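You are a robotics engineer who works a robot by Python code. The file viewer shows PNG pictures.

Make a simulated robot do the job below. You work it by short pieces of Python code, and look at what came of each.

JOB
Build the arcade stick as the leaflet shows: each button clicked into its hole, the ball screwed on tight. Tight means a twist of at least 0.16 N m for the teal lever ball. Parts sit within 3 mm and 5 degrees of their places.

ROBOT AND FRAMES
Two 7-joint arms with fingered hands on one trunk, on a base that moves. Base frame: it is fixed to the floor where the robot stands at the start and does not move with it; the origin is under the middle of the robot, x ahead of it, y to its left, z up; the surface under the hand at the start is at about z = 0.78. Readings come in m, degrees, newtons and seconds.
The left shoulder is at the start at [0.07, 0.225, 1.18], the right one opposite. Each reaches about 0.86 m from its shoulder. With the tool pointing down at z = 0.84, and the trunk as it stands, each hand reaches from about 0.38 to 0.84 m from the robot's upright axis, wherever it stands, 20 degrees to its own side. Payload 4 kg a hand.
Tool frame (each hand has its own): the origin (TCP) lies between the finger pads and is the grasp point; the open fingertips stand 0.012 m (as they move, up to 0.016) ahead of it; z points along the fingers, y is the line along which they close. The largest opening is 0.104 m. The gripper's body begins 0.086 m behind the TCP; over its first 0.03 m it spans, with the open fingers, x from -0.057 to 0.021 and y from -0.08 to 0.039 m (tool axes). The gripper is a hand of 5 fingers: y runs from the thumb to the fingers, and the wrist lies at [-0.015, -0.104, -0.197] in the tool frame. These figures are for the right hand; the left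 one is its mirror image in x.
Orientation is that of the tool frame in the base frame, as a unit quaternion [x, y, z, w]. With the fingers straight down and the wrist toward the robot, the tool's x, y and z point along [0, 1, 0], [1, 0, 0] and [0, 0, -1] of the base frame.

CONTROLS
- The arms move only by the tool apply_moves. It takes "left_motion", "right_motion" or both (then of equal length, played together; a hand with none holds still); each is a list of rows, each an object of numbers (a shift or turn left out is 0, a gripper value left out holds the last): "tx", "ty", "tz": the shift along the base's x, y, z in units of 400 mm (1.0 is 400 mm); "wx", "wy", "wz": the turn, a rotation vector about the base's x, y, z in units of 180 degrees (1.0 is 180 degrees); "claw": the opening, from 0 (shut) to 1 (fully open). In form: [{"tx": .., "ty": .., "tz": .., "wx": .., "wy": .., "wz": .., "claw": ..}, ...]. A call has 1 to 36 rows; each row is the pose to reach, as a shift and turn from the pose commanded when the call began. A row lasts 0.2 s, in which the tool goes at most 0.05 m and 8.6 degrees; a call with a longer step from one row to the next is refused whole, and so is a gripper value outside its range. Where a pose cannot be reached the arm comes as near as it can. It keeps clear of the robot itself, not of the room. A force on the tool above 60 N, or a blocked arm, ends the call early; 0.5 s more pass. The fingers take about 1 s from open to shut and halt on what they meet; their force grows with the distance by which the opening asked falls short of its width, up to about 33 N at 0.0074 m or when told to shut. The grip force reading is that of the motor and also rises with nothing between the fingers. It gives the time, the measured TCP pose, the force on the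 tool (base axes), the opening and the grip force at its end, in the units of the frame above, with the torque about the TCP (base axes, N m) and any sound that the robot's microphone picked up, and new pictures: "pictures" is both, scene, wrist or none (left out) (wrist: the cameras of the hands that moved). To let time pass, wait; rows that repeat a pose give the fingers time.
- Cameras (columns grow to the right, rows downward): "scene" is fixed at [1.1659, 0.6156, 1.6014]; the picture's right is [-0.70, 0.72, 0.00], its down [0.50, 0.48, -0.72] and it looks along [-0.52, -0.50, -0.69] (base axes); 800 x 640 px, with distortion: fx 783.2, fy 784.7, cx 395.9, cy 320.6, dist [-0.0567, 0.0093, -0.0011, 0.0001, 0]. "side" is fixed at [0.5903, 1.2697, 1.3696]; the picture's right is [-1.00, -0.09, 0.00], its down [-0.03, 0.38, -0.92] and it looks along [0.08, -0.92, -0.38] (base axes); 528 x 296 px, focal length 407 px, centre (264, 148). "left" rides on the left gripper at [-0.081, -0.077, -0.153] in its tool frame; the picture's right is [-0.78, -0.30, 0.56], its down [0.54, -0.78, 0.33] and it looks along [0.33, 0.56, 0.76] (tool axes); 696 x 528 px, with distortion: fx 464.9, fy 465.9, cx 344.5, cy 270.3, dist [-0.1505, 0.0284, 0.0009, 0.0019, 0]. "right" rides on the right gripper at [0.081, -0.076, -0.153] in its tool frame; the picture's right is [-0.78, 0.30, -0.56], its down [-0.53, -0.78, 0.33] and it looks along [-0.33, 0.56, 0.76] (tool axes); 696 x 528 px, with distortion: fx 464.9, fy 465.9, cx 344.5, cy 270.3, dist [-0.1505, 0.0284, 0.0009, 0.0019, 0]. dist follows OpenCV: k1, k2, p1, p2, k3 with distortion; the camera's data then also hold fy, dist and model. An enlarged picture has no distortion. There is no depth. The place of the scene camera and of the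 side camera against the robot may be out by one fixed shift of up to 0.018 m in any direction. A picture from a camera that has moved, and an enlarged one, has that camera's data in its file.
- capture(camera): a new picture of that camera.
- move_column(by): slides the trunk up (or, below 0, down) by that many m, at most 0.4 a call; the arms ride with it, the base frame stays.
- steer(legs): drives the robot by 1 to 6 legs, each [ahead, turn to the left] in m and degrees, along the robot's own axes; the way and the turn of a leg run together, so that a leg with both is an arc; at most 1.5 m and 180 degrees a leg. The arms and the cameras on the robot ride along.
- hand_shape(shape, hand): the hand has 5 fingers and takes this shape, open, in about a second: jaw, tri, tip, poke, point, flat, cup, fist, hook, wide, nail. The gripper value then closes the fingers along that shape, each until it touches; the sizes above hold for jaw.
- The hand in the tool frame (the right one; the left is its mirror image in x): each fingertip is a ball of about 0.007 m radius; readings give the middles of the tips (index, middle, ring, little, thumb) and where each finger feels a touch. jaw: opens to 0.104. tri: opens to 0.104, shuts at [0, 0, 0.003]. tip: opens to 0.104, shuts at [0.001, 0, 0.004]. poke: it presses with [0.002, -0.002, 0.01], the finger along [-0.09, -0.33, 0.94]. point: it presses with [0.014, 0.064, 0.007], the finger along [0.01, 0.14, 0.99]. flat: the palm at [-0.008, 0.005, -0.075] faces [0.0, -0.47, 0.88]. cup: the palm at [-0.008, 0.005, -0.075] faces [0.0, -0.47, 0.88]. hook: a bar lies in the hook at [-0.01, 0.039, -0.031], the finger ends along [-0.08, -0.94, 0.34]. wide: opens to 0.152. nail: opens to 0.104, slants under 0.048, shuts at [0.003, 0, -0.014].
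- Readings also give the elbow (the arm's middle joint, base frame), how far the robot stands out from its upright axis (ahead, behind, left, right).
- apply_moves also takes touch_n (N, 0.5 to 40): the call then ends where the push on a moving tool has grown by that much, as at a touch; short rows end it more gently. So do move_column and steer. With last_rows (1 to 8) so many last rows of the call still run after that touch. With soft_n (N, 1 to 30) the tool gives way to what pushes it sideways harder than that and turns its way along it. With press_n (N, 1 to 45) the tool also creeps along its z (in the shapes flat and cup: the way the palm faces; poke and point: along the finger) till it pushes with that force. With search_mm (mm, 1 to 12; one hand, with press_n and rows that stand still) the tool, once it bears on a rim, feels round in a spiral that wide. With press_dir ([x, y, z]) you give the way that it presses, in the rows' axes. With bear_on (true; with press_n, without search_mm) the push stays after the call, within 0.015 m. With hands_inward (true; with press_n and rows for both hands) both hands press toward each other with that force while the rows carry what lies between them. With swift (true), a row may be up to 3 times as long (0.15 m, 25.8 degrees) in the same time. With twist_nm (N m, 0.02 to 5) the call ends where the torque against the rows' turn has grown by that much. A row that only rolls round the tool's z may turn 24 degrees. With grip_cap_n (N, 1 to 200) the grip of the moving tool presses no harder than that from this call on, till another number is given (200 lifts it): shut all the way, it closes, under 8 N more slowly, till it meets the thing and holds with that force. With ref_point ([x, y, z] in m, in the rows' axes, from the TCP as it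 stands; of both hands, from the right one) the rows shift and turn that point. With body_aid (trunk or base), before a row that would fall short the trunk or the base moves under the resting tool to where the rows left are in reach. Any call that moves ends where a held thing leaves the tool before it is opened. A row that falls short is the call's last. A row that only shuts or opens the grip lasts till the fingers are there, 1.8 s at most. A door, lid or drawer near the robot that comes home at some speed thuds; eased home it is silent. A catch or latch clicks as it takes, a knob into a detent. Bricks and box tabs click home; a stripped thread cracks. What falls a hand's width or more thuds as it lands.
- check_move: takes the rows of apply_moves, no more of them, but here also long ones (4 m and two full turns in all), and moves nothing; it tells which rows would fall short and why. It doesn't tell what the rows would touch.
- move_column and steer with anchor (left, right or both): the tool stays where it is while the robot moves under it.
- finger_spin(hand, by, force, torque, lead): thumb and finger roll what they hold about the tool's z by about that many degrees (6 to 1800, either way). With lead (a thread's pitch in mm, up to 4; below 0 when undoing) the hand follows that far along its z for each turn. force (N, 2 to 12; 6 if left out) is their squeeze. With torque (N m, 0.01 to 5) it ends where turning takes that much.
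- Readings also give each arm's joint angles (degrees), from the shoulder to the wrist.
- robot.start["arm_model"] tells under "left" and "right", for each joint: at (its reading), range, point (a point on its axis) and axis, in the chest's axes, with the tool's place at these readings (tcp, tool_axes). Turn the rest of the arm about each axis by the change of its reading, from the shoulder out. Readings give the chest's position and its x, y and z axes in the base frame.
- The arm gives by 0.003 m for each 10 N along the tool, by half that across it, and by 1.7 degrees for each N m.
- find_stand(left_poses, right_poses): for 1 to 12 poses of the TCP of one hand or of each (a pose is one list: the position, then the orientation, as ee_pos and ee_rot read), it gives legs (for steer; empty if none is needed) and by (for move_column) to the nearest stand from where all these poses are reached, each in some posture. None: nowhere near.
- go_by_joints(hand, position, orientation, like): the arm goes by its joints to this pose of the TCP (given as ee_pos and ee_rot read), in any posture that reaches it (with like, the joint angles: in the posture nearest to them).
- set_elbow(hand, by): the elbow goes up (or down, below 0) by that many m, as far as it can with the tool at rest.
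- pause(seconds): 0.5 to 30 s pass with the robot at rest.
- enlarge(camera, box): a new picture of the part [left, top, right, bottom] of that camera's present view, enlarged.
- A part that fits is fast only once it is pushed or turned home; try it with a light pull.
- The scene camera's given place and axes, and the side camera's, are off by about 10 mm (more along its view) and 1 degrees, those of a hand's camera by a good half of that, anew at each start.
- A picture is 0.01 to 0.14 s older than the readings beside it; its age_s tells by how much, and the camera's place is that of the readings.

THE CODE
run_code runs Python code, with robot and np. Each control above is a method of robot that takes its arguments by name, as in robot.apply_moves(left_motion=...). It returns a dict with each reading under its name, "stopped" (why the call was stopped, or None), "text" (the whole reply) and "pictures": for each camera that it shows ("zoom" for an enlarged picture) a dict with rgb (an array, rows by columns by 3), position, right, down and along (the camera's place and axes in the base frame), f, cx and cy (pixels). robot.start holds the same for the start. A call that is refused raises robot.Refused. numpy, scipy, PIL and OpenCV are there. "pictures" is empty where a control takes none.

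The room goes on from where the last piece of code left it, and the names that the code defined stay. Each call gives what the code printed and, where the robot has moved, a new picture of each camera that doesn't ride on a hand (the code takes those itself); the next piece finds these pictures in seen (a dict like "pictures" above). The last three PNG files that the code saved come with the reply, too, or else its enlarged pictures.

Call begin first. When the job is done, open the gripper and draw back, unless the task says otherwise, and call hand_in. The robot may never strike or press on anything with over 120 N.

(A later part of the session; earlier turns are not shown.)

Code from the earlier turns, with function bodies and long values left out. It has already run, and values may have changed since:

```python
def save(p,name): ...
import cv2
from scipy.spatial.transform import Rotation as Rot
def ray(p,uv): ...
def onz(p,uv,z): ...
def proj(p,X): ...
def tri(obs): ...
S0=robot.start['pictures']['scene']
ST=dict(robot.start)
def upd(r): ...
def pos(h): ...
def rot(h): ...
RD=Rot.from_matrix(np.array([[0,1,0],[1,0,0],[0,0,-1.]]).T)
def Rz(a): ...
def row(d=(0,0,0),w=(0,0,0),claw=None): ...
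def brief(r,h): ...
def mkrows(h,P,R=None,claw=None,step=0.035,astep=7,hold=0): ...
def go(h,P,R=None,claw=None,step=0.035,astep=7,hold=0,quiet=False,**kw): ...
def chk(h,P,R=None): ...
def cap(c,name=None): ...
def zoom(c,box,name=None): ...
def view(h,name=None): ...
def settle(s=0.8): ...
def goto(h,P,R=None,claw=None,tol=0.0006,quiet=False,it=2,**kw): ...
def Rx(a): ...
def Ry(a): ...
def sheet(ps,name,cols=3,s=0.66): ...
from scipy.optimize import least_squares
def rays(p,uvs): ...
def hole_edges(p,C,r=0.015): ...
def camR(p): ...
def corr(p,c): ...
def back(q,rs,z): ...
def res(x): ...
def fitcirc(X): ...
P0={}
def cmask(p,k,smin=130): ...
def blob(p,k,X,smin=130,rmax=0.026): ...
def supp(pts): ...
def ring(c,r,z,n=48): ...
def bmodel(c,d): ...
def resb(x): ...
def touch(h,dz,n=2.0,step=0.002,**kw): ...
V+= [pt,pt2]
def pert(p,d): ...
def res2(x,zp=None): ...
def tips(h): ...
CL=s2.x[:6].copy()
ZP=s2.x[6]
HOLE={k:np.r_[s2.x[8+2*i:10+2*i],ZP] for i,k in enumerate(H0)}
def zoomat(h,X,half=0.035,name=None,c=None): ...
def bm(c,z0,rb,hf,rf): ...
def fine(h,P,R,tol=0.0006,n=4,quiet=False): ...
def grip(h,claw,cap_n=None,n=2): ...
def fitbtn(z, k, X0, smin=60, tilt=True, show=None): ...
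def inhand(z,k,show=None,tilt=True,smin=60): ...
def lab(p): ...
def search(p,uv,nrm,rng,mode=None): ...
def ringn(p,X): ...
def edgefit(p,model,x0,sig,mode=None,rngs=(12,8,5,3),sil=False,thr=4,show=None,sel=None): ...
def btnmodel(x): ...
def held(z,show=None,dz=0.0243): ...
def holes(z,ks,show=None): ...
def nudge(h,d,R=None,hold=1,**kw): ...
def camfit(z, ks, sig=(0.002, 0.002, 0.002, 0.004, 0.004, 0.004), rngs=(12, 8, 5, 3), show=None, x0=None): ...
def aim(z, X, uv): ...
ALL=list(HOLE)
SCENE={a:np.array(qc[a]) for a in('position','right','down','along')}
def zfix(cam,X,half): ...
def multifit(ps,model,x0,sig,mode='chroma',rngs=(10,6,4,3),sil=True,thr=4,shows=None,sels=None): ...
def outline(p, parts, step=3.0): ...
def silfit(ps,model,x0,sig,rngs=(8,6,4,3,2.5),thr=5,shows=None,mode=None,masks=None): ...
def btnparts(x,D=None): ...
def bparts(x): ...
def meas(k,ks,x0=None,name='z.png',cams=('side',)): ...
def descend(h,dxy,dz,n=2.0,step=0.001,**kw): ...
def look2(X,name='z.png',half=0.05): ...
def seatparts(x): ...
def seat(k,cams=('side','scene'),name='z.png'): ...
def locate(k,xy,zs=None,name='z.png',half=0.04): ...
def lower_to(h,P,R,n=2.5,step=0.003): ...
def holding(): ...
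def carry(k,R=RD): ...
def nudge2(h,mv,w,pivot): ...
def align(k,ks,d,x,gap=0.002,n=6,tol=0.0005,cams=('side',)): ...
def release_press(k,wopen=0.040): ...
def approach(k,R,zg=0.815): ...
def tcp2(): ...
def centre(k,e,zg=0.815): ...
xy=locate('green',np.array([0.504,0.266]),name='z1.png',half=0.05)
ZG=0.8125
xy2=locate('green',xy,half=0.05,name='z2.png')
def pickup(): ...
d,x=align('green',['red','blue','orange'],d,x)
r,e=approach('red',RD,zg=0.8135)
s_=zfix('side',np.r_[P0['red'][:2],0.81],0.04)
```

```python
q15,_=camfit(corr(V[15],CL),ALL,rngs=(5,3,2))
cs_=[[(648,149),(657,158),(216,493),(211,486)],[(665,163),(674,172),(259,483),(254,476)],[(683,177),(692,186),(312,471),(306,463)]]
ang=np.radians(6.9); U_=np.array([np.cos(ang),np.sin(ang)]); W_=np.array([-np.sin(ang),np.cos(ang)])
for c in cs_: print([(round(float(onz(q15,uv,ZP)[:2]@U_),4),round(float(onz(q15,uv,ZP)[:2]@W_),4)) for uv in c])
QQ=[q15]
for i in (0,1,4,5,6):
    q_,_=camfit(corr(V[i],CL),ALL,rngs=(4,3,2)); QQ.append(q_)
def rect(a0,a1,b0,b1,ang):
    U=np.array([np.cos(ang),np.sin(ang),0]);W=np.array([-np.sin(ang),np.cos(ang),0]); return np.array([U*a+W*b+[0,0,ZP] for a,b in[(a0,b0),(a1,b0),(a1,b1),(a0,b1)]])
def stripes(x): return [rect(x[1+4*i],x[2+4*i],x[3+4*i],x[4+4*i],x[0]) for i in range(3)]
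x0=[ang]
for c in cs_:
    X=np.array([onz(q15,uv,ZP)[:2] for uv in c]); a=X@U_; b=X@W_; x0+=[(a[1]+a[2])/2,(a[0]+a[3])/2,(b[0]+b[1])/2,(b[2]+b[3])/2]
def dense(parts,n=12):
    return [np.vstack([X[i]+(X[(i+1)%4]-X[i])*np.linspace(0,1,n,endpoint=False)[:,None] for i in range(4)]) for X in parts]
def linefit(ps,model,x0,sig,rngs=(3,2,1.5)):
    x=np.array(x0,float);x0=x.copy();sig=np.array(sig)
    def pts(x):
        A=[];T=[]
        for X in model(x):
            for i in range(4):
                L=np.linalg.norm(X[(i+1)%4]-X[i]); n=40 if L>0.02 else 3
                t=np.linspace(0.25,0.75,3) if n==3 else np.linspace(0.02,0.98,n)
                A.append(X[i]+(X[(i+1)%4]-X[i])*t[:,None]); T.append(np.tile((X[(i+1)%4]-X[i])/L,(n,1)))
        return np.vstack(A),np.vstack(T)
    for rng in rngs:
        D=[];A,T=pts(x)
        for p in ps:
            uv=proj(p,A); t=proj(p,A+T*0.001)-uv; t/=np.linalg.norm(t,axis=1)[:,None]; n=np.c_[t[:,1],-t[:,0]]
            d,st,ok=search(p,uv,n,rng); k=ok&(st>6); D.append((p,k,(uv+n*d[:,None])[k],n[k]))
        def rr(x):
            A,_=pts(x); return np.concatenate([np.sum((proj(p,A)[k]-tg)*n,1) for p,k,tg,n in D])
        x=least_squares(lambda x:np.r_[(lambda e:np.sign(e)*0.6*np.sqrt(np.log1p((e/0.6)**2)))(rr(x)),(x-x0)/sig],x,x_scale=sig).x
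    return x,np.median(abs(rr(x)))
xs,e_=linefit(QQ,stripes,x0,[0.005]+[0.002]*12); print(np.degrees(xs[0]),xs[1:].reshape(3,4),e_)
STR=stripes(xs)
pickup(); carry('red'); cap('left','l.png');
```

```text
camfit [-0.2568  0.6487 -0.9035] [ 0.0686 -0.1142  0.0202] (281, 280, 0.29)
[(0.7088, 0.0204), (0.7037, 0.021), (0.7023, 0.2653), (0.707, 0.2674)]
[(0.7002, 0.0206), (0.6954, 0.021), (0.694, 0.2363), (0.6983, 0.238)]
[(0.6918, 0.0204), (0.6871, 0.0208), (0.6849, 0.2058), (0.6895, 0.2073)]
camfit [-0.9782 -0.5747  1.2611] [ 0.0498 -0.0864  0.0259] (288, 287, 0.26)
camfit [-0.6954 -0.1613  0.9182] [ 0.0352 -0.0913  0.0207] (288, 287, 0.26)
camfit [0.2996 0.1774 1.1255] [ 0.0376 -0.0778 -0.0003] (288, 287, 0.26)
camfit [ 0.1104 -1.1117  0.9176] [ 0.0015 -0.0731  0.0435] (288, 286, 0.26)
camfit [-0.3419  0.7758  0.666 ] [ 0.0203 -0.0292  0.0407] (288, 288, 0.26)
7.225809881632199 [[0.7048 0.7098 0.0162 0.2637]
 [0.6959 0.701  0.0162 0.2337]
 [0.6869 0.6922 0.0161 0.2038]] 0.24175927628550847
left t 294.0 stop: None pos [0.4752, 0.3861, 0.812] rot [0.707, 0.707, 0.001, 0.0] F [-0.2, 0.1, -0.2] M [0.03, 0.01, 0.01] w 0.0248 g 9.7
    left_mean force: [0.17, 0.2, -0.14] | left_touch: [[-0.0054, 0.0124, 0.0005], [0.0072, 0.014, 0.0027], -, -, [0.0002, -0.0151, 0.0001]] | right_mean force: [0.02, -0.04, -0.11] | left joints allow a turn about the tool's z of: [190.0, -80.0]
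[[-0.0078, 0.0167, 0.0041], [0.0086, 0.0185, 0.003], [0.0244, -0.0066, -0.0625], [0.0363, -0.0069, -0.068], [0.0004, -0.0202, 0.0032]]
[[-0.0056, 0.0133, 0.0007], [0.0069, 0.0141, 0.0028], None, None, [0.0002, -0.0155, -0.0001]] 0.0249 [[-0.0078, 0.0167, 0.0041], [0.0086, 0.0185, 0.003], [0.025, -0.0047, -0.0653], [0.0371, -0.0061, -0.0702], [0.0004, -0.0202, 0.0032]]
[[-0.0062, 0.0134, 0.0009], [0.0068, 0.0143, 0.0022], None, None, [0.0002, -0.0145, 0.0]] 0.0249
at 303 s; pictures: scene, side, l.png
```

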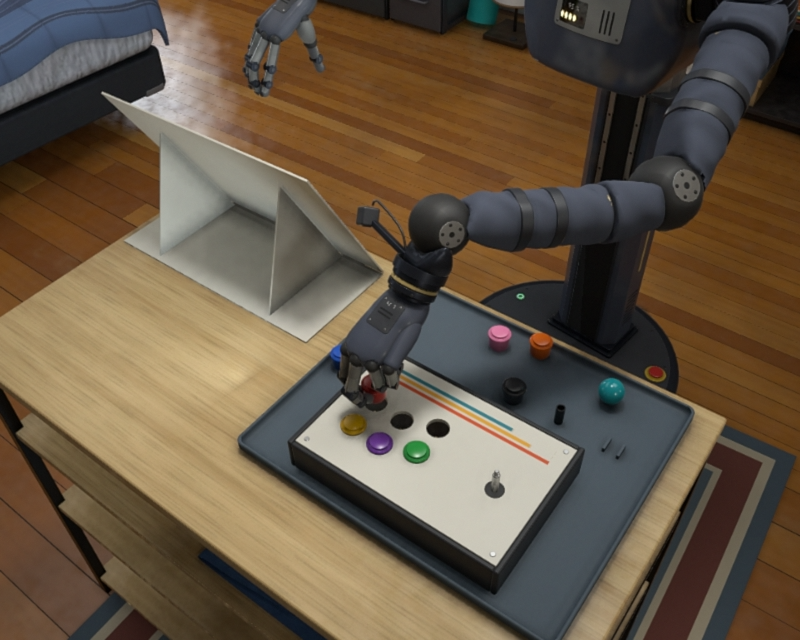

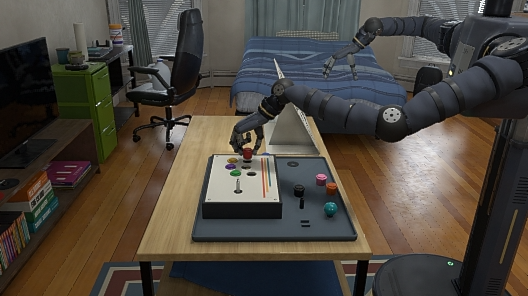

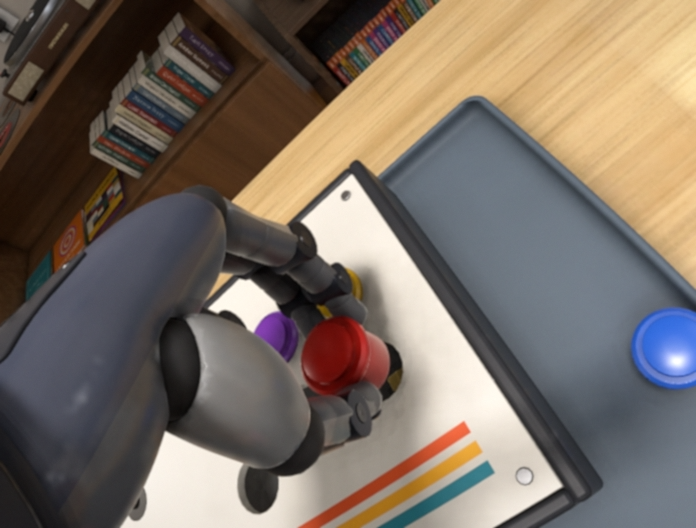

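```python
def camfit2(z,ks,sig=(0.002,0.002,0.002,0.004,0.004,0.004),rngs=(10,7,5,3,2),show=None,extra=()):
    A=[];T=[];kind=[]
    for X in STR:
        for i in range(4):
            L=np.linalg.norm(X[(i+1)%4]-X[i]); t=np.linspace(0.2,0.8,7) if L<0.02 else np.linspace(0.01,0.99,50)
            A.append(X[i]+(X[(i+1)%4]-X[i])*t[:,None]); T.append(np.tile(np.cross((X[(i+1)%4]-X[i])/L,[0,0,1]),(len(t),1))); kind+=[0]*len(t)
    for c,r in [(HOLE[k],0.015) for k in ks]+list(extra):
        X=ring(c[:2],r,ZP,48); A.append(X); T.append((X-np.r_[c[:2],ZP])/r); kind+=[1]*48
    A=np.vstack(A);N=np.vstack(T);kind=np.array(kind); Tn=np.cross(N,[0,0,1])
    H,W=z['rgb'].shape[:2]; uv=proj(z,A); vis=(uv[:,0]>0)&(uv[:,0]<W)&(uv[:,1]>0)&(uv[:,1]<H); A,N,Tn,kind=A[vis],N[vis],Tn[vis],kind[vis]
    C=A.mean(0); tr=lambda x,P:Rot.from_rotvec(x[3:]).apply(P-C)+C+x[:3]
    x=np.zeros(6); sig=np.array(sig); L=lab(z)
    for rng in rngs:
        uv=proj(z,tr(x,A)); t=proj(z,tr(x,A+Tn*0.0005))-uv; t/=np.linalg.norm(t,axis=1)[:,None]; n=np.c_[t[:,1],-t[:,0]]
        o=proj(z,tr(x,A+N*0.0005))-uv; n*=np.sign(np.sum(n*o,1))[:,None]
        d1,s1,k1=search(z,uv,n,rng,'bright_out'); d0,s0,k0=search(z,uv,n,rng,'chroma')
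        d=np.where(kind==1,d1,d0); k=np.where(kind==1,k1&(s1>4),k0&(s0>6)); tg=uv+n*d[:,None]; cs=max(0.6,rng/4)
        rr=lambda x:np.sum((proj(z,tr(x,A[k]))-tg[k])*n[k],1)
        x=least_squares(lambda x:np.r_[(lambda e:np.sign(e)*cs*np.sqrt(np.log1p((e/cs)**2))/1.2)(rr(x)),x/sig],x,x_scale=sig).x
    e=rr(x); info=(int(k.sum()),int((abs(e)<0.8).sum()))
    if show is not None:
        for a,ee in zip(proj(z,tr(x,A[k])),e): cv2.circle(show,(int(round(a[0])),int(round(a[1]))),1,(0,0,255) if abs(ee)<0.8 else (255,0,255),-1)
    R=Rot.from_rotvec(x[3:]).inv(); q=dict(z); q['position']=R.apply(np.array(z['position'])-C-x[:3])+C
    for a in('right','down','along'): q[a]=R.apply(np.array(z[a]))
    print('camfit2',x[:3]*1000,np.degrees(x[3:]),info); return q,x
X=STR[0]; print(np.cross((X[1]-X[0]),[0,0,1]),X[0]-X.mean(0))
BOX=[225,285,545,528]
def meas(k,ks,x0=None,name='z.png',cams=('side',)):
    z=corr(zoom('left',BOX),CL); z['tcp']=pos('left'); z['R']=rot('left'); im=z['rgb'].copy()
    q,xc=camfit2(z,ks,show=im); ps=[q]+[zfix(c,HOLE[k]+[0,0,0.005],0.03) for c in cams]
    if x0 is None: x0=np.r_[z['tcp']+z['R'].apply([0,-0.001,0.020]),0,0]
    sh=[]; x,info=silfit(ps,bparts,x0,[0.003,0.003,0.003,0.1,0.1],shows=sh,rngs=(12,8,6,4,3,2.5))
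    d=HOLE[k]-x[:3]; print('delta',d*1000,'tilt',np.degrees(x[3:]),info,'tcp',pos('left'),'F',ST.get('left_mean force'))
    sheet(sh,name,cols=len(sh),s=1); save(im,'z0.png'); return d,x
d,x=meas('red',['orange','red'])
```

```text
[ 0.0006 -0.005   0.    ] [ 0.0131 -0.1231  0.    ]
camfit2 [ 0.7304 -1.0338  0.3258] [-0.1921 -0.0718 -0.0194] (174, 168)
delta [  0.0216   1.3796 -11.2677] tilt [0.8746 1.3453] [(127, 112), (62, 37)] tcp [0.7398 0.1325 0.8712] F [-0.19, 0.01, -0.45]
at 303 s; pictures: z.png, z0.png
```

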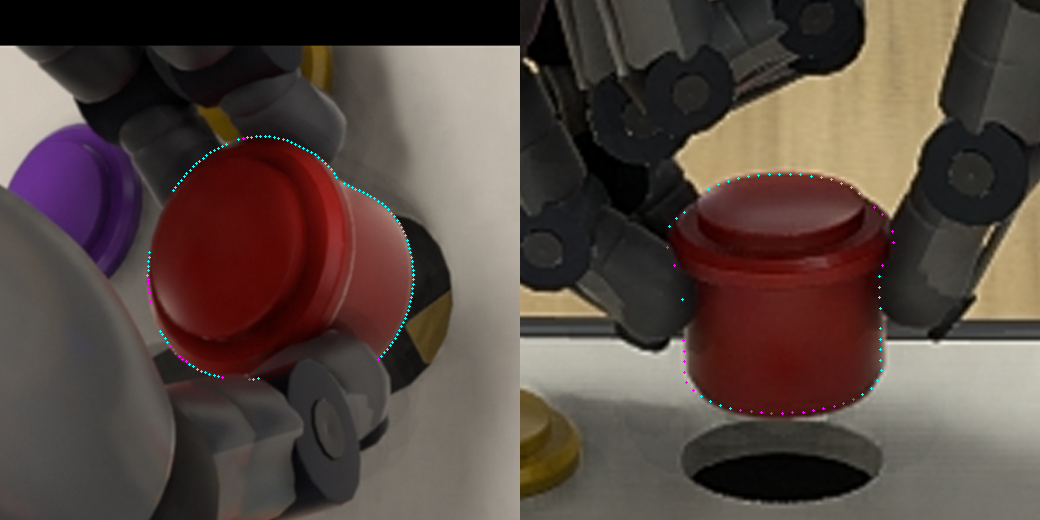

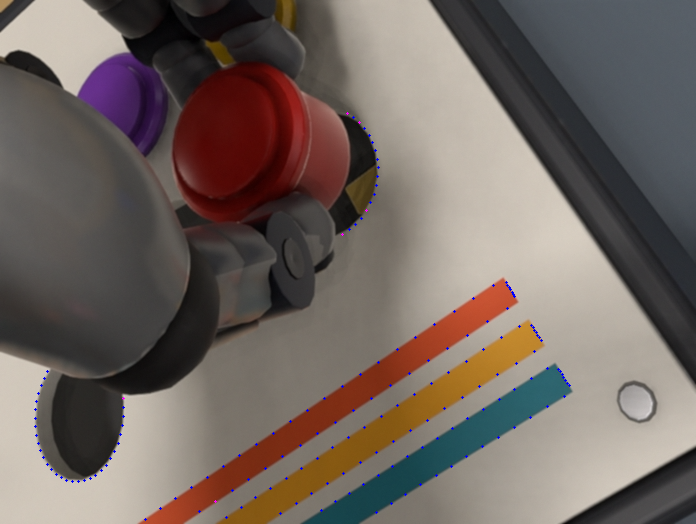

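```python
d,x=align('red',['orange'],d,x)
```

```text
camfit2 [ 1.4859 -1.8264  0.3467] [-0.0874 -0.0147 -0.0043] (154, 144)
delta [ 0.606  -1.0556 -3.7356] tilt [-1.1961  3.7876] [(119, 91), (64, 42)] tcp [0.7411 0.1335 0.8636] F [-0.2, 0.07, -0.47]
camfit2 [-0.6159 -0.7248 -0.8188] [-0.1193 -0.0087 -0.0449] (157, 154)
delta [ 0.5553 -0.5538 -5.0733] tilt [ 1.8649 -1.937 ] [(130, 106), (58, 43)] tcp [0.7387 0.1329 0.8645] F [-0.23, 0.28, 0.03]
camfit2 [-0.2195 -0.4302 -0.038 ] [-0.0736 -0.0066  0.0665] (156, 152)
delta [-0.2228  0.6856 -4.1956] tilt [-0.8607  0.4143] [(118, 92), (60, 38)] tcp [0.7395 0.1317 0.8629] F [-0.08, -0.11, 0.02]
camfit2 [ 0.1532 -1.7598  0.2498] [-0.0769 -0.0115 -0.1086] (151, 143)
delta [-0.1134 -0.5499 -1.5332] tilt [-1.3724  0.9764] [(122, 86), (61, 39)] tcp [0.7402 0.1336 0.8607] F [0.13, -0.01, 0.08]
camfit2 [ 1.8203 -0.6458  0.4848] [-0.056  -0.0208 -0.0478] (153, 147)
delta [ 0.3439  0.2318 -2.3901] tilt [-0.1998 -0.396 ] [(121, 94), (54, 36)] tcp [0.7404 0.1331 0.862 ] F [-0.33, -0.35, -0.47]
at 309 s; pictures: scene, side, z.png, z0.png
```

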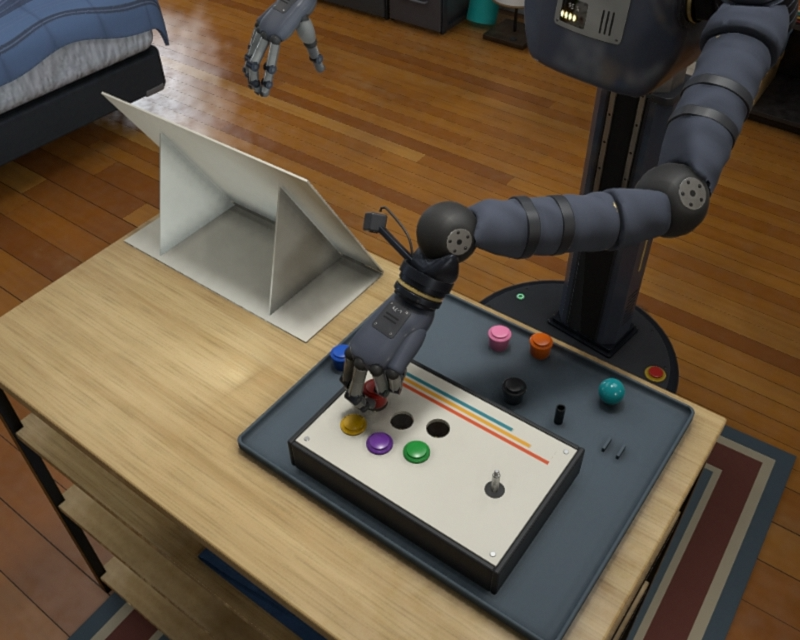

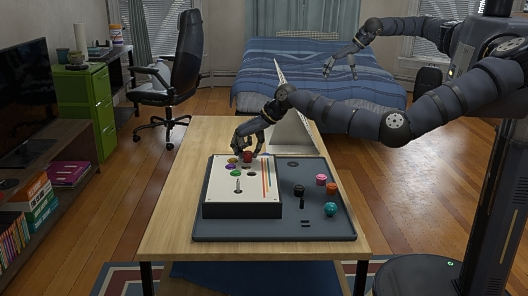

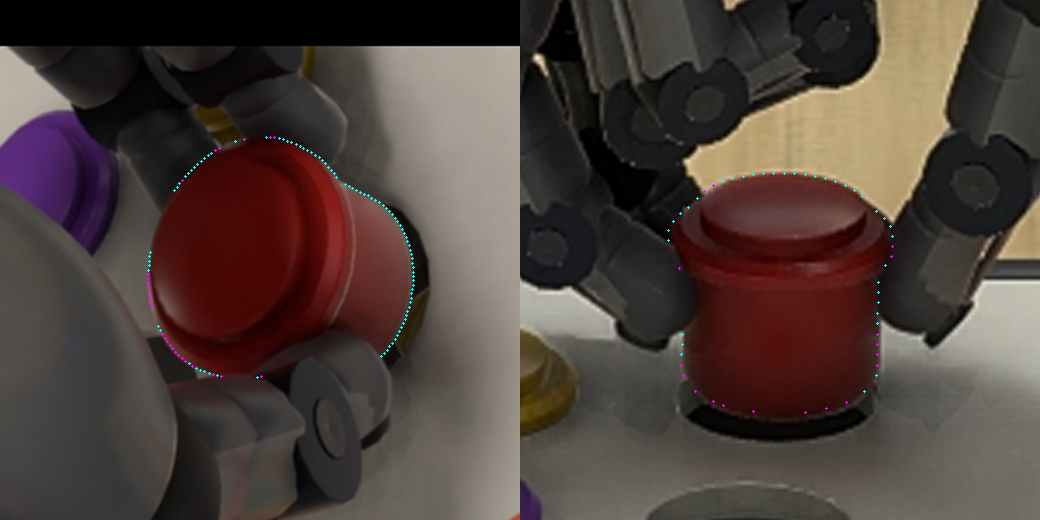

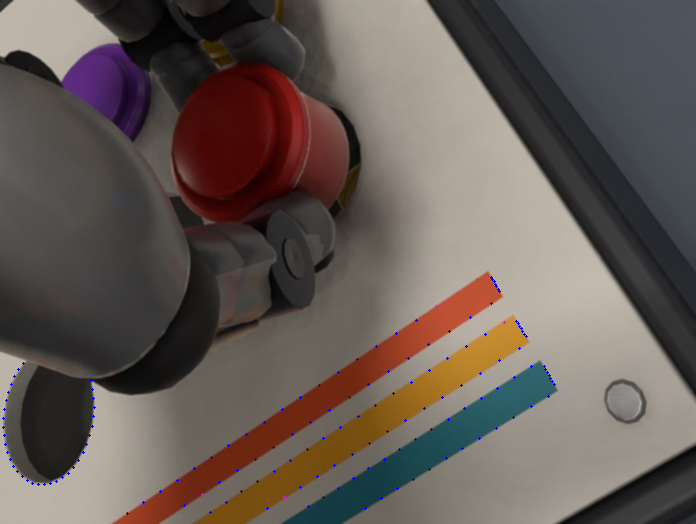

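```python
r=descend('left',d[:2],-0.0075)
print(pos('left'),ST['left_mean force'])
look2(HOLE['red']+[0,0,0.008],half=0.04);
```

```text
left t 311.1 stop: None pos [0.7402, 0.1327, 0.8547] rot [0.707, 0.707, 0.01, 0.017] F [-0.6, 0.2, 0.3] M [0.03, 0.03, 0.01] w 0.0256 g 9.9
    left_touch: [[-0.0073, 0.013, 0.0024], [0.0078, 0.0142, 0.002], -, -, [0.0003, -0.0151, 0.0004]] | left joints allow a turn about the tool's z of: [60.0, -60.0]
[0.74   0.1329 0.8544] [-0.36, 0.04, -0.13]
at 312 s; pictures: scene, side, z.png
```

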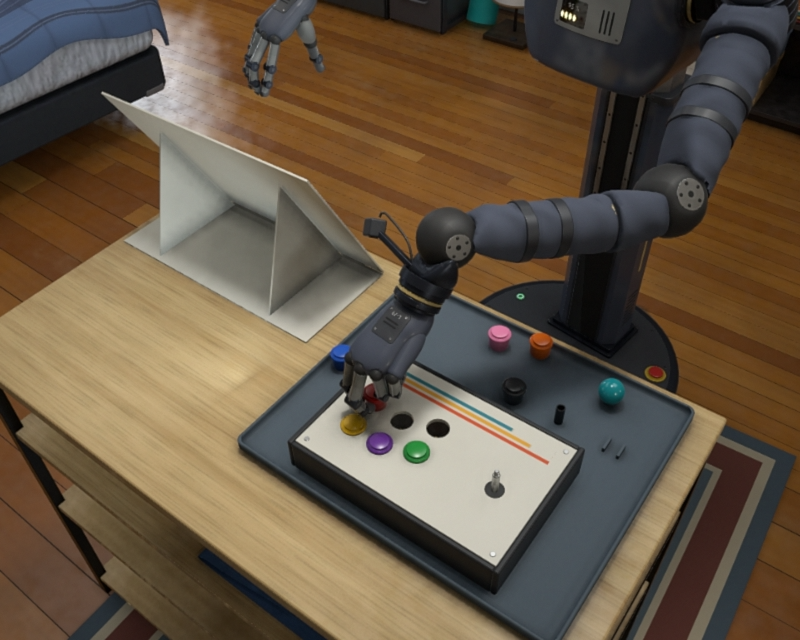

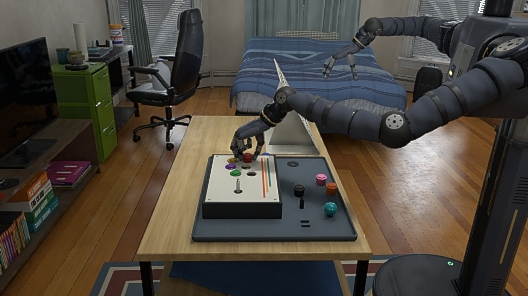

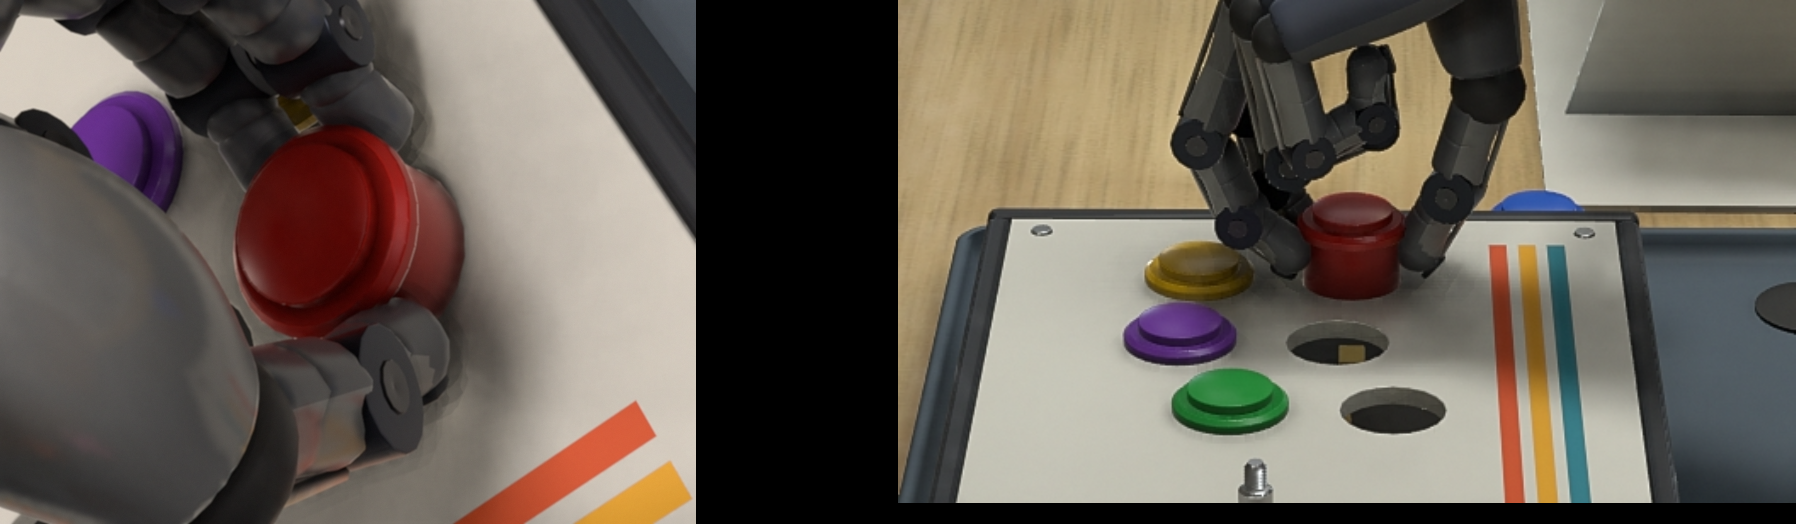

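```python
release_press('red',0.035)
S1=dict(S0); S1.update(SCENE)
a=onz(S1,(307,337),0.787); b=onz(S1,(381,272),0.787); print(a,b)
u=(a-b)/np.linalg.norm(a-b); nrm=np.cross(u,[0,0,1]); o,dd=ray(S1,(308,180)); t=((a-o)@nrm)/(dd@nrm); print('top corner',o+dd*t)
chk('left',[0.692,0.019,0.90],Rz(-40)*RD)
```

```text
left t 313.1 stop: None pos [0.7401, 0.133, 0.8545] rot [0.706, 0.708, 0.01, 0.017] F [-0.1, 1.8, 0.0] M [-0.01, 0.01, -0.02] w 0.0344 g 0.1
    left_mean force: [0.24, -0.02, -0.09] | right_mean force: [0.11, -0.09, 0.03] | left joints allow a turn about the tool's z of: [60.0, -60.0]
red offset from flush mm [-0.1429 -0.0847  0.2365] [(53, 53)]
left t 323.2 stop: stopped in row 16 (left hand): the force on the tool changed by as much as was asked; the commanded pose now lies on the row's line, as far along as the tool got pos [0.7372, 0.1334, 0.8613] rot [0.707, 0.707, 0.0, 0.003] F [-1.0, -0.2, -0.1] M [0.04, 0.03, -0.02] w 0.0002 g 0.0
    left joints allow a turn about the tool's z of: [60.0, -60.0] | heard: snap | stopped in row 16 (left hand): the force on the tool changed by as much as was asked; the commanded pose now lies on the row's line, as far along as the tool got
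red offset from flush mm [-0.0723 -0.0563  0.2469] [(53, 53)]
[ 0.6897 -0.0627  0.787 ] [ 0.5112 -0.0848  0.787 ]
top corner [ 0.6494 -0.0676  1.0403]
every row is in reach
left fingertips at the last pose, as now bent (base frame): [[0.729, -0.022, 0.898], [0.74, -0.007, 0.898], [0.703, 0.045, 0.957], [0.71, 0.055, 0.964], [0.648, 0.057, 0.9]]
at 327 s; pictures: scene, side, z1.png, z2.png
```

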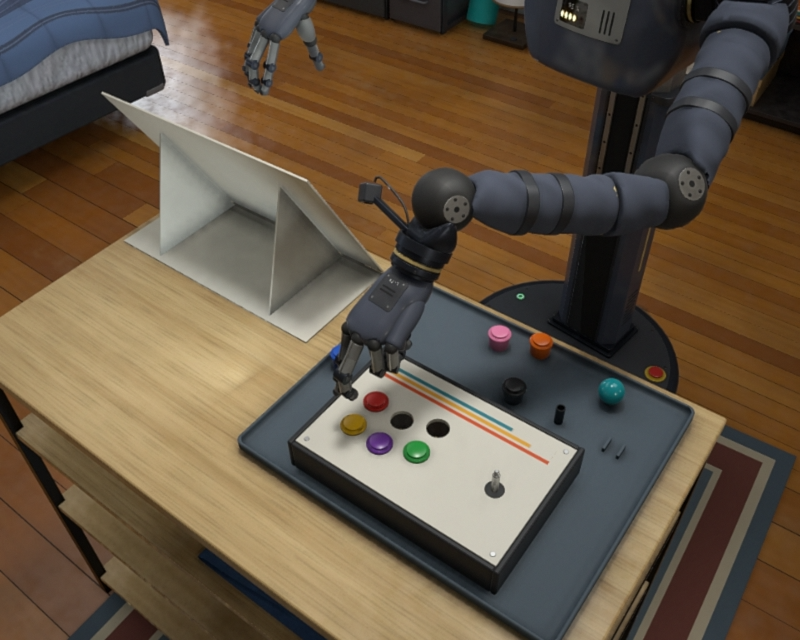

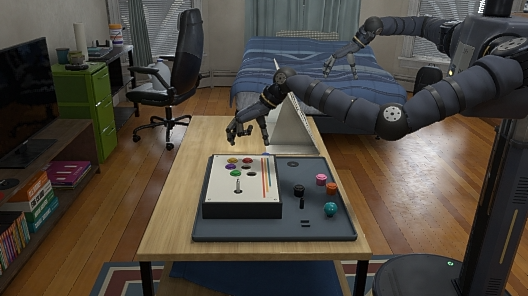

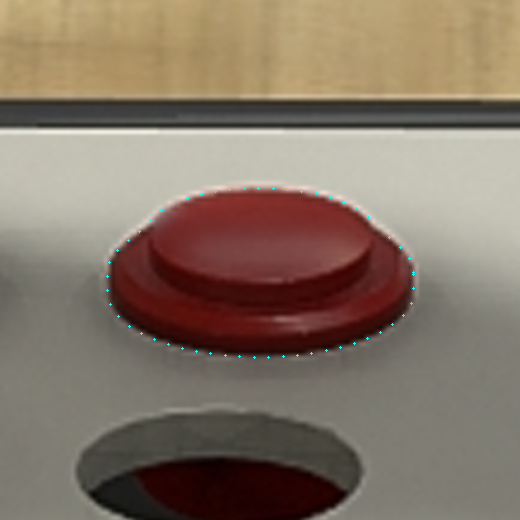

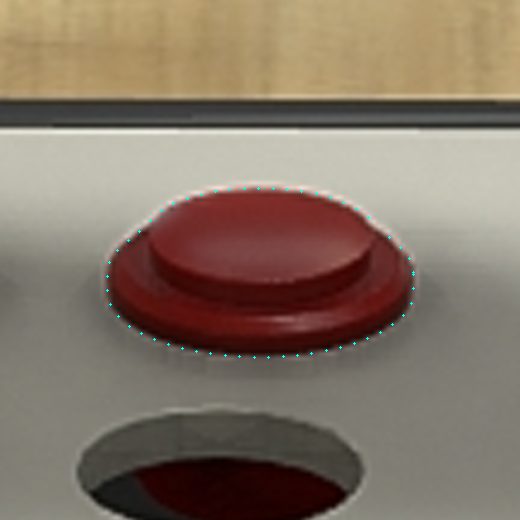

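```python
RBl=Rz(-30)*RD
go('left',[0.70,0.12,0.925],RBl,claw=0.047/0.104,quiet=True)
go('left',[0.692,0.02,0.915],RBl,quiet=True,step=0.02)
goto('left',[0.692,0.019,0.868],RBl,it=0,step=0.015)
xy=locate('blue',P0['blue'][:2],name='z1.png'); p=cap('left','l.png')
```

```text
left at [0.6926 0.0185 0.8682] err mm [ 0.6 -0.5  0.2] ang 0.34 w 0.0466 g 0.0 F [-0.4, -0.11, -0.16]
located blue [0.6929 0.0181] [(234, 110)]
at 332 s; pictures: scene, side, z1.png, l.png
```

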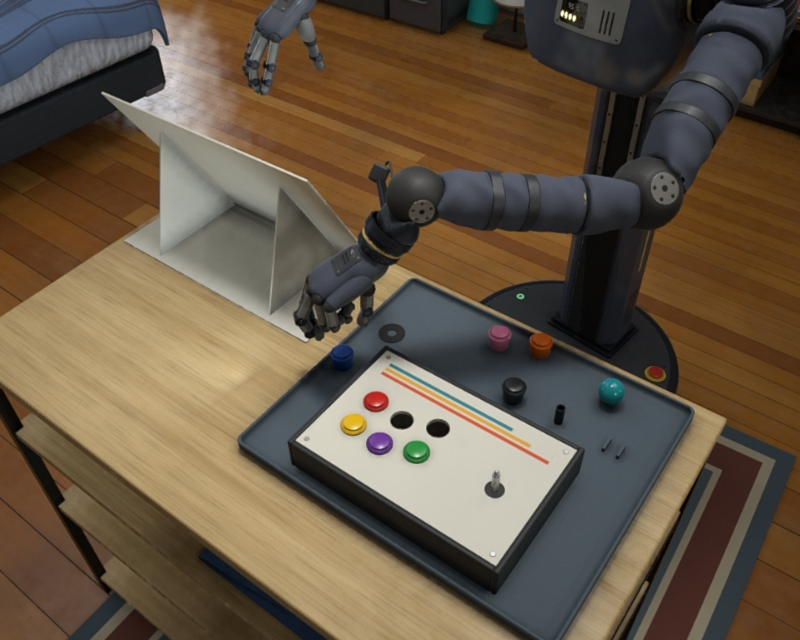

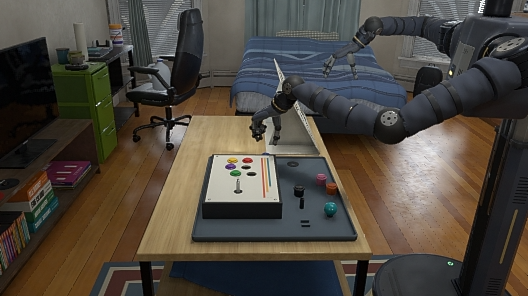

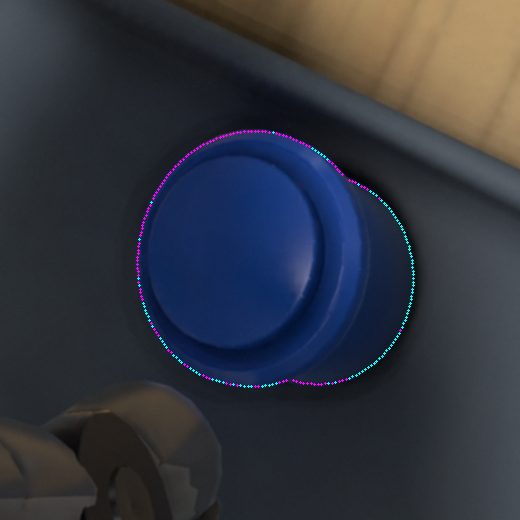

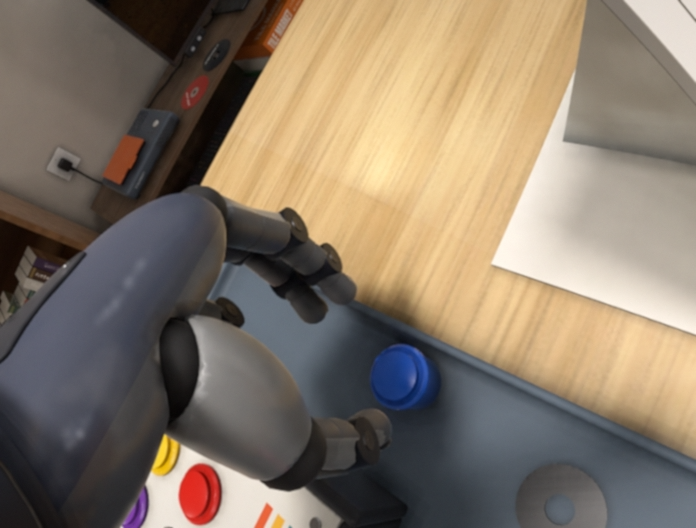

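```python
RBl=Rz(-25)*RD
r=lower_to('left',[xy[0],xy[1],0.8138],RBl,n=2.0)
xy2=locate('blue',xy,half=0.05,name='z2.png'); e=xy2-pos('left')[:2]; print(e*1000,tcp2()); p=cap('left','l.png')
```

```text
at [0.6915 0.0177 0.8138] err [-1.4099 -0.3733  0.    ] F [-0.05, 0.01, 0.17]
located blue [0.6937 0.0188] [(159, 142)]
[2.1906 1.0551] [0.6915 0.0183 0.8137]
at 337 s; pictures: scene, side, z2.png, l.png
```

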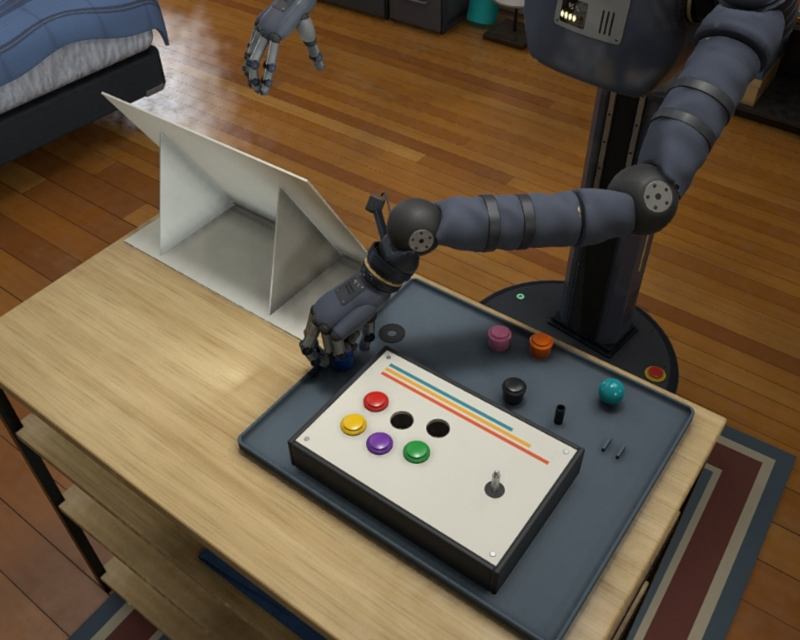

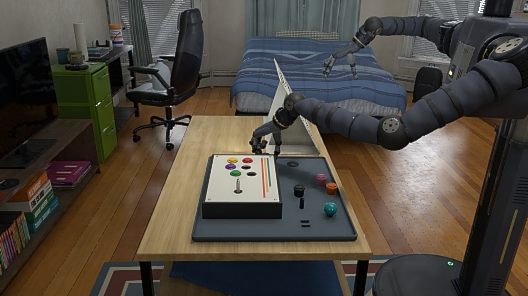

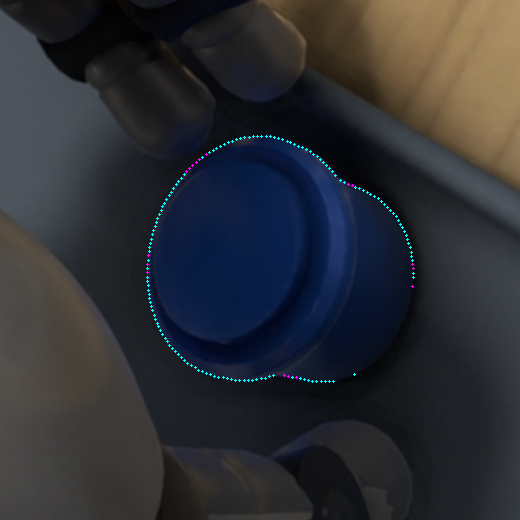

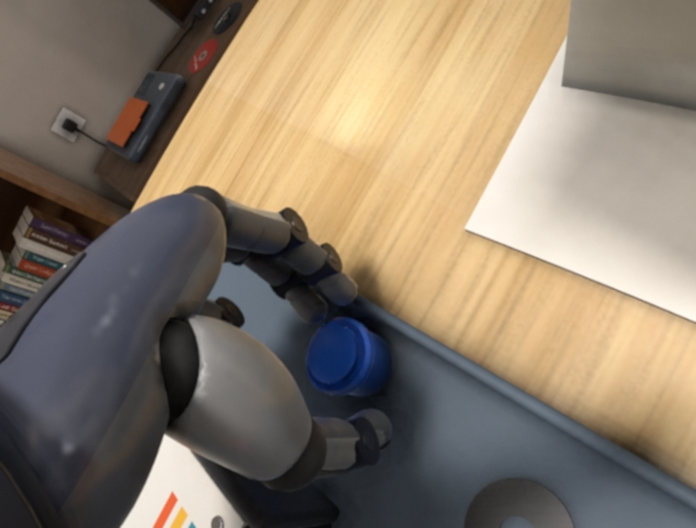

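```python
nudge('left',[0.0015,0.0007,-0.001]); print(tcp2())
pickup()
go('left',[0.71,0.12,0.915],RBl,quiet=True,step=0.025)
carry('blue')
BOX=[225,285,600,528]
d,x=meas('blue',['orange'])
d,x=align('blue',['orange'],d,x)
```

```text
[0.6932 0.019  0.8123]
left t 339.2 stop: None pos [0.6931, 0.0193, 0.8115] rot [0.845, 0.535, 0.001, 0.0] F [-0.2, 0.1, 0.3] M [0.01, 0.01, 0.01] w 0.0261 g 10.6
    left_mean force: [0.0, -0.04, -0.04] | left_touch: [[-0.0065, 0.0145, 0.0019], [0.0078, 0.0148, 0.0023], -, -, [0.0001, -0.0165, -0.0005]] | right_mean force: [0.2, 0.15, -0.07] | left joints allow a turn about the tool's z of: [40.0, -70.0]
[[-0.0089, 0.0191, 0.0034], [0.008, 0.0189, 0.0027], [0.0258, -0.0072, -0.059], [0.0342, -0.0074, -0.0668], [0.0004, -0.021, 0.0036]]
[[-0.0064, 0.0138, 0.0006], [0.007, 0.0136, 0.0019], None, None, [0.0, -0.0148, 0.0002]] 0.0256 [[-0.0086, 0.0173, 0.0032], [0.008, 0.018, 0.0022], [0.0247, -0.0058, -0.0641], [0.0355, -0.0072, -0.0692], [-0.0002, -0.0198, 0.002]]
[[-0.0065, 0.014, 0.001], [0.0069, 0.0143, 0.0014], None, None, [0.0, -0.0152, -0.0001]] 0.0256
camfit2 [ 1.411  -2.119  -0.0734] [-0.0965 -0.0341  0.0565] (222, 217)
delta [  2.4087   0.8676 -11.7209] tilt [-4.0845  5.5822] [(120, 92), (67, 41)] tcp [0.7377 0.1774 0.8724] F [-0.03, -0.2, -0.42]
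camfit2 [ 0.2008 -1.4369  0.0376] [-0.1401 -0.0628  0.048 ] (217, 214)
delta [ 0.1821  0.48   -4.0684] tilt [ 0.22   -0.7598] [(114, 85), (63, 46)] tcp [0.7372 0.1775 0.8653] F [0.28, -0.09, -0.06]
camfit2 [-0.4048 -1.7369  0.9565] [-0.1391 -0.0929  0.0509] (217, 214)
delta [ 0.2901 -0.3114 -2.7387] tilt [ 0.5496 -1.1355] [(108, 84), (60, 44)] tcp [0.7372 0.1779 0.8636] F [-0.1, 0.26, -0.25]
at 351 s; pictures: scene, side, z.png, z0.png
```

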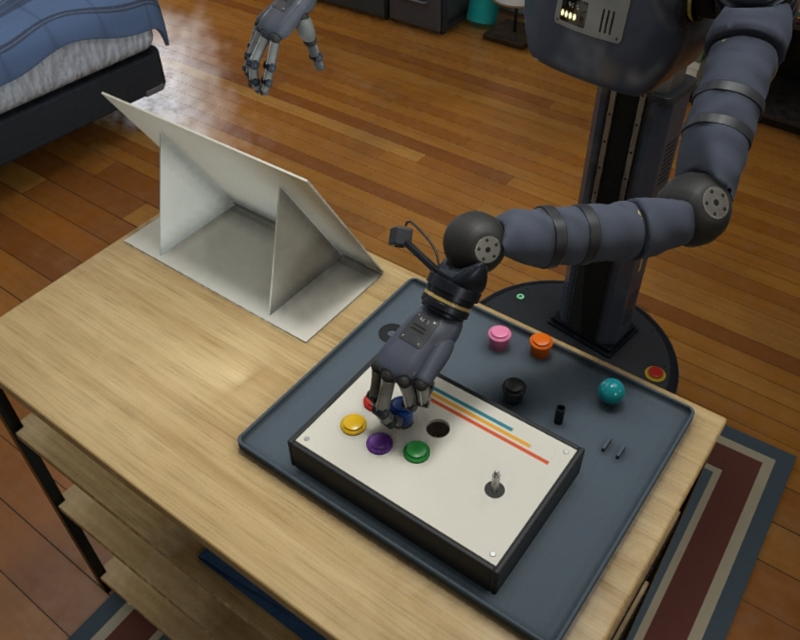

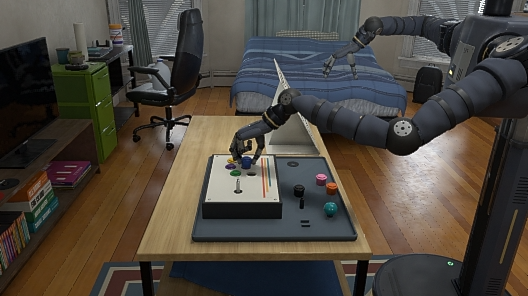

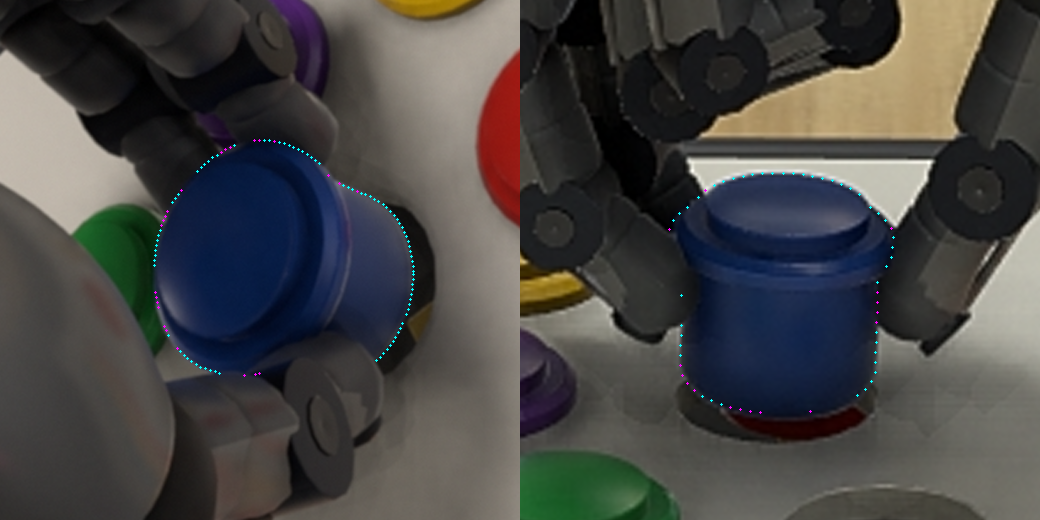

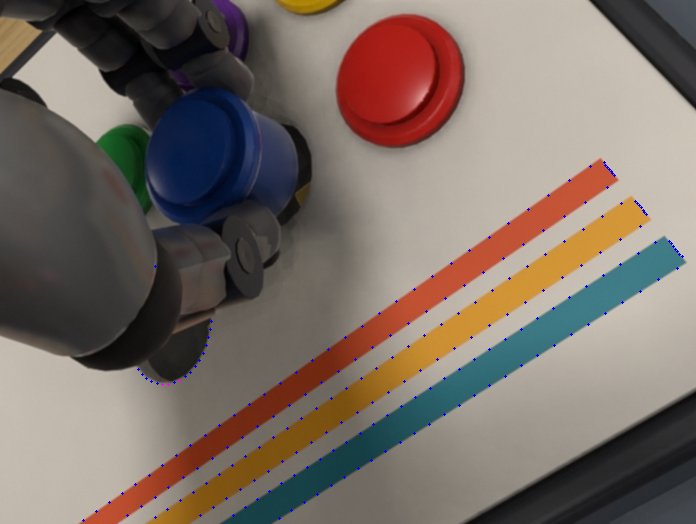

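```python
r=descend('left',d[:2],-0.008)
print(pos('left'),ST['left_mean force'])
look2(HOLE['blue']+[0,0,0.008],half=0.04);
```

```text
left t 352.5 stop: None pos [0.739, 0.1773, 0.8544] rot [0.707, 0.705, 0.055, 0.009] F [0.4, -0.5, 0.9] M [0.0, 0.05, -0.03] w 0.0243 g 9.9
    left_touch: [[-0.006, 0.0133, 0.0009], [0.0074, 0.0137, 0.0018], -, -, [-0.0001, -0.0161, 0.0021]] | left joints allow a turn about the tool's z of: [60.0, -70.0]
[0.7388 0.1773 0.8544] [0.01, 0.04, 0.24]
at 353 s; pictures: scene, side, z.png
```

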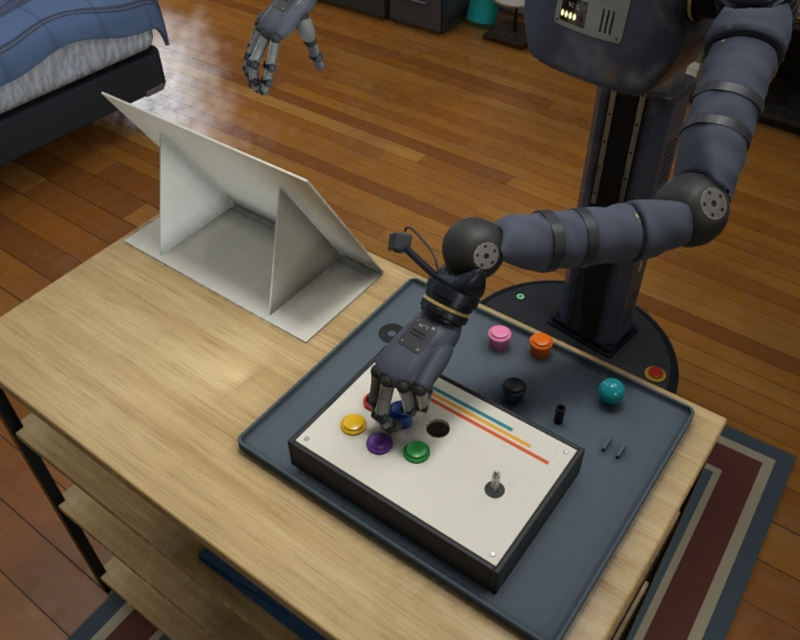

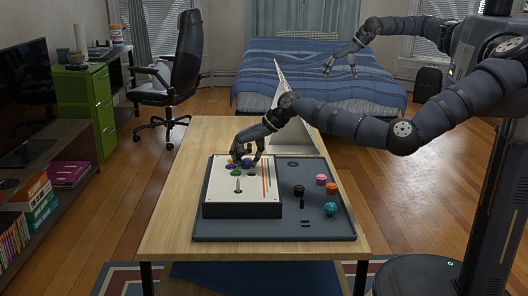

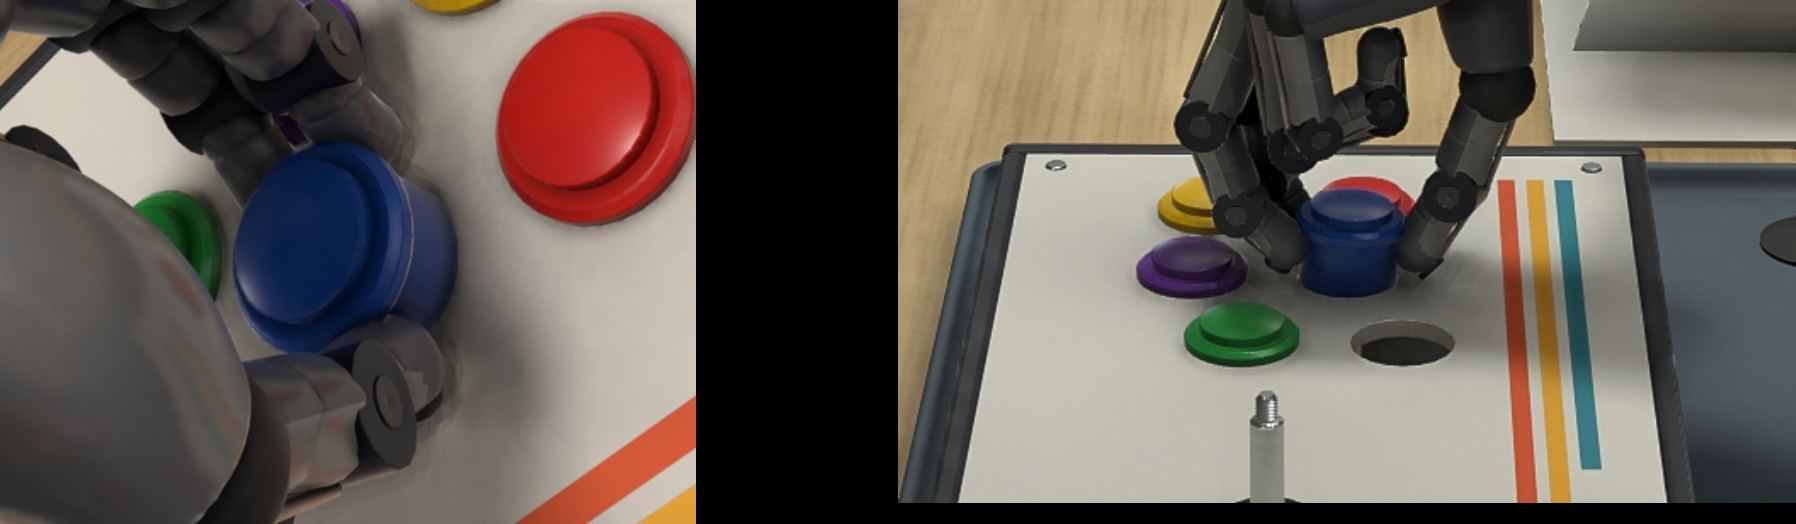

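```python
release_press('blue',0.035)
r,e=approach('orange',RD,zg=0.8138); print(tcp2())
```

```text
left t 354.2 stop: None pos [0.7388, 0.1774, 0.8545] rot [0.707, 0.705, 0.055, 0.009] F [0.6, 0.2, 0.7] M [-0.01, 0.04, 0.0] w 0.035 g 0.1
    left_mean force: [0.39, -0.14, 0.87] | left_touch: [-, -, -, -, [-0.0039, -0.0279, 0.012]] | right_mean force: [-0.07, -0.01, 0.22] | left joints allow a turn about the tool's z of: [60.0, -70.0]
blue offset from flush mm [-0.2508 -0.0669  0.079 ] [(52, 51)]
left t 364.1 stop: None pos [0.7377, 0.1788, 0.8588] rot [0.706, 0.708, 0.001, 0.002] F [1.1, 0.4, 6.2] M [-0.02, -0.06, 0.03] w 0.0 g 0.0
    left_touch: [[-0.005, 0.0035, 0.0109], -, -, -, -] | left joints allow a turn about the tool's z of: [50.0, -60.0] | heard: snap
blue offset from flush mm [-0.0517 -0.0206  0.3114] [(51, 50)]
left at [0.4834 0.2113 0.863 ] err mm [-1.8682  2.6977 -2.    ] ang 0.2 w 0.0468 g 0.0 F [0.15, 0.21, -0.14]
located orange [0.4857 0.2108] [(226, 192)]
at [0.4895 0.208  0.816 ] err [ 3.7663 -2.7635  2.2   ] F [0.02, -0.1, 0.16]
located orange [0.4846 0.2103] [(178, 164)]
offset in hand [-4.9138  2.2764]
[0.489  0.2085 0.8156]
at 377 s; pictures: scene, side, z1.png, z2.png
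```

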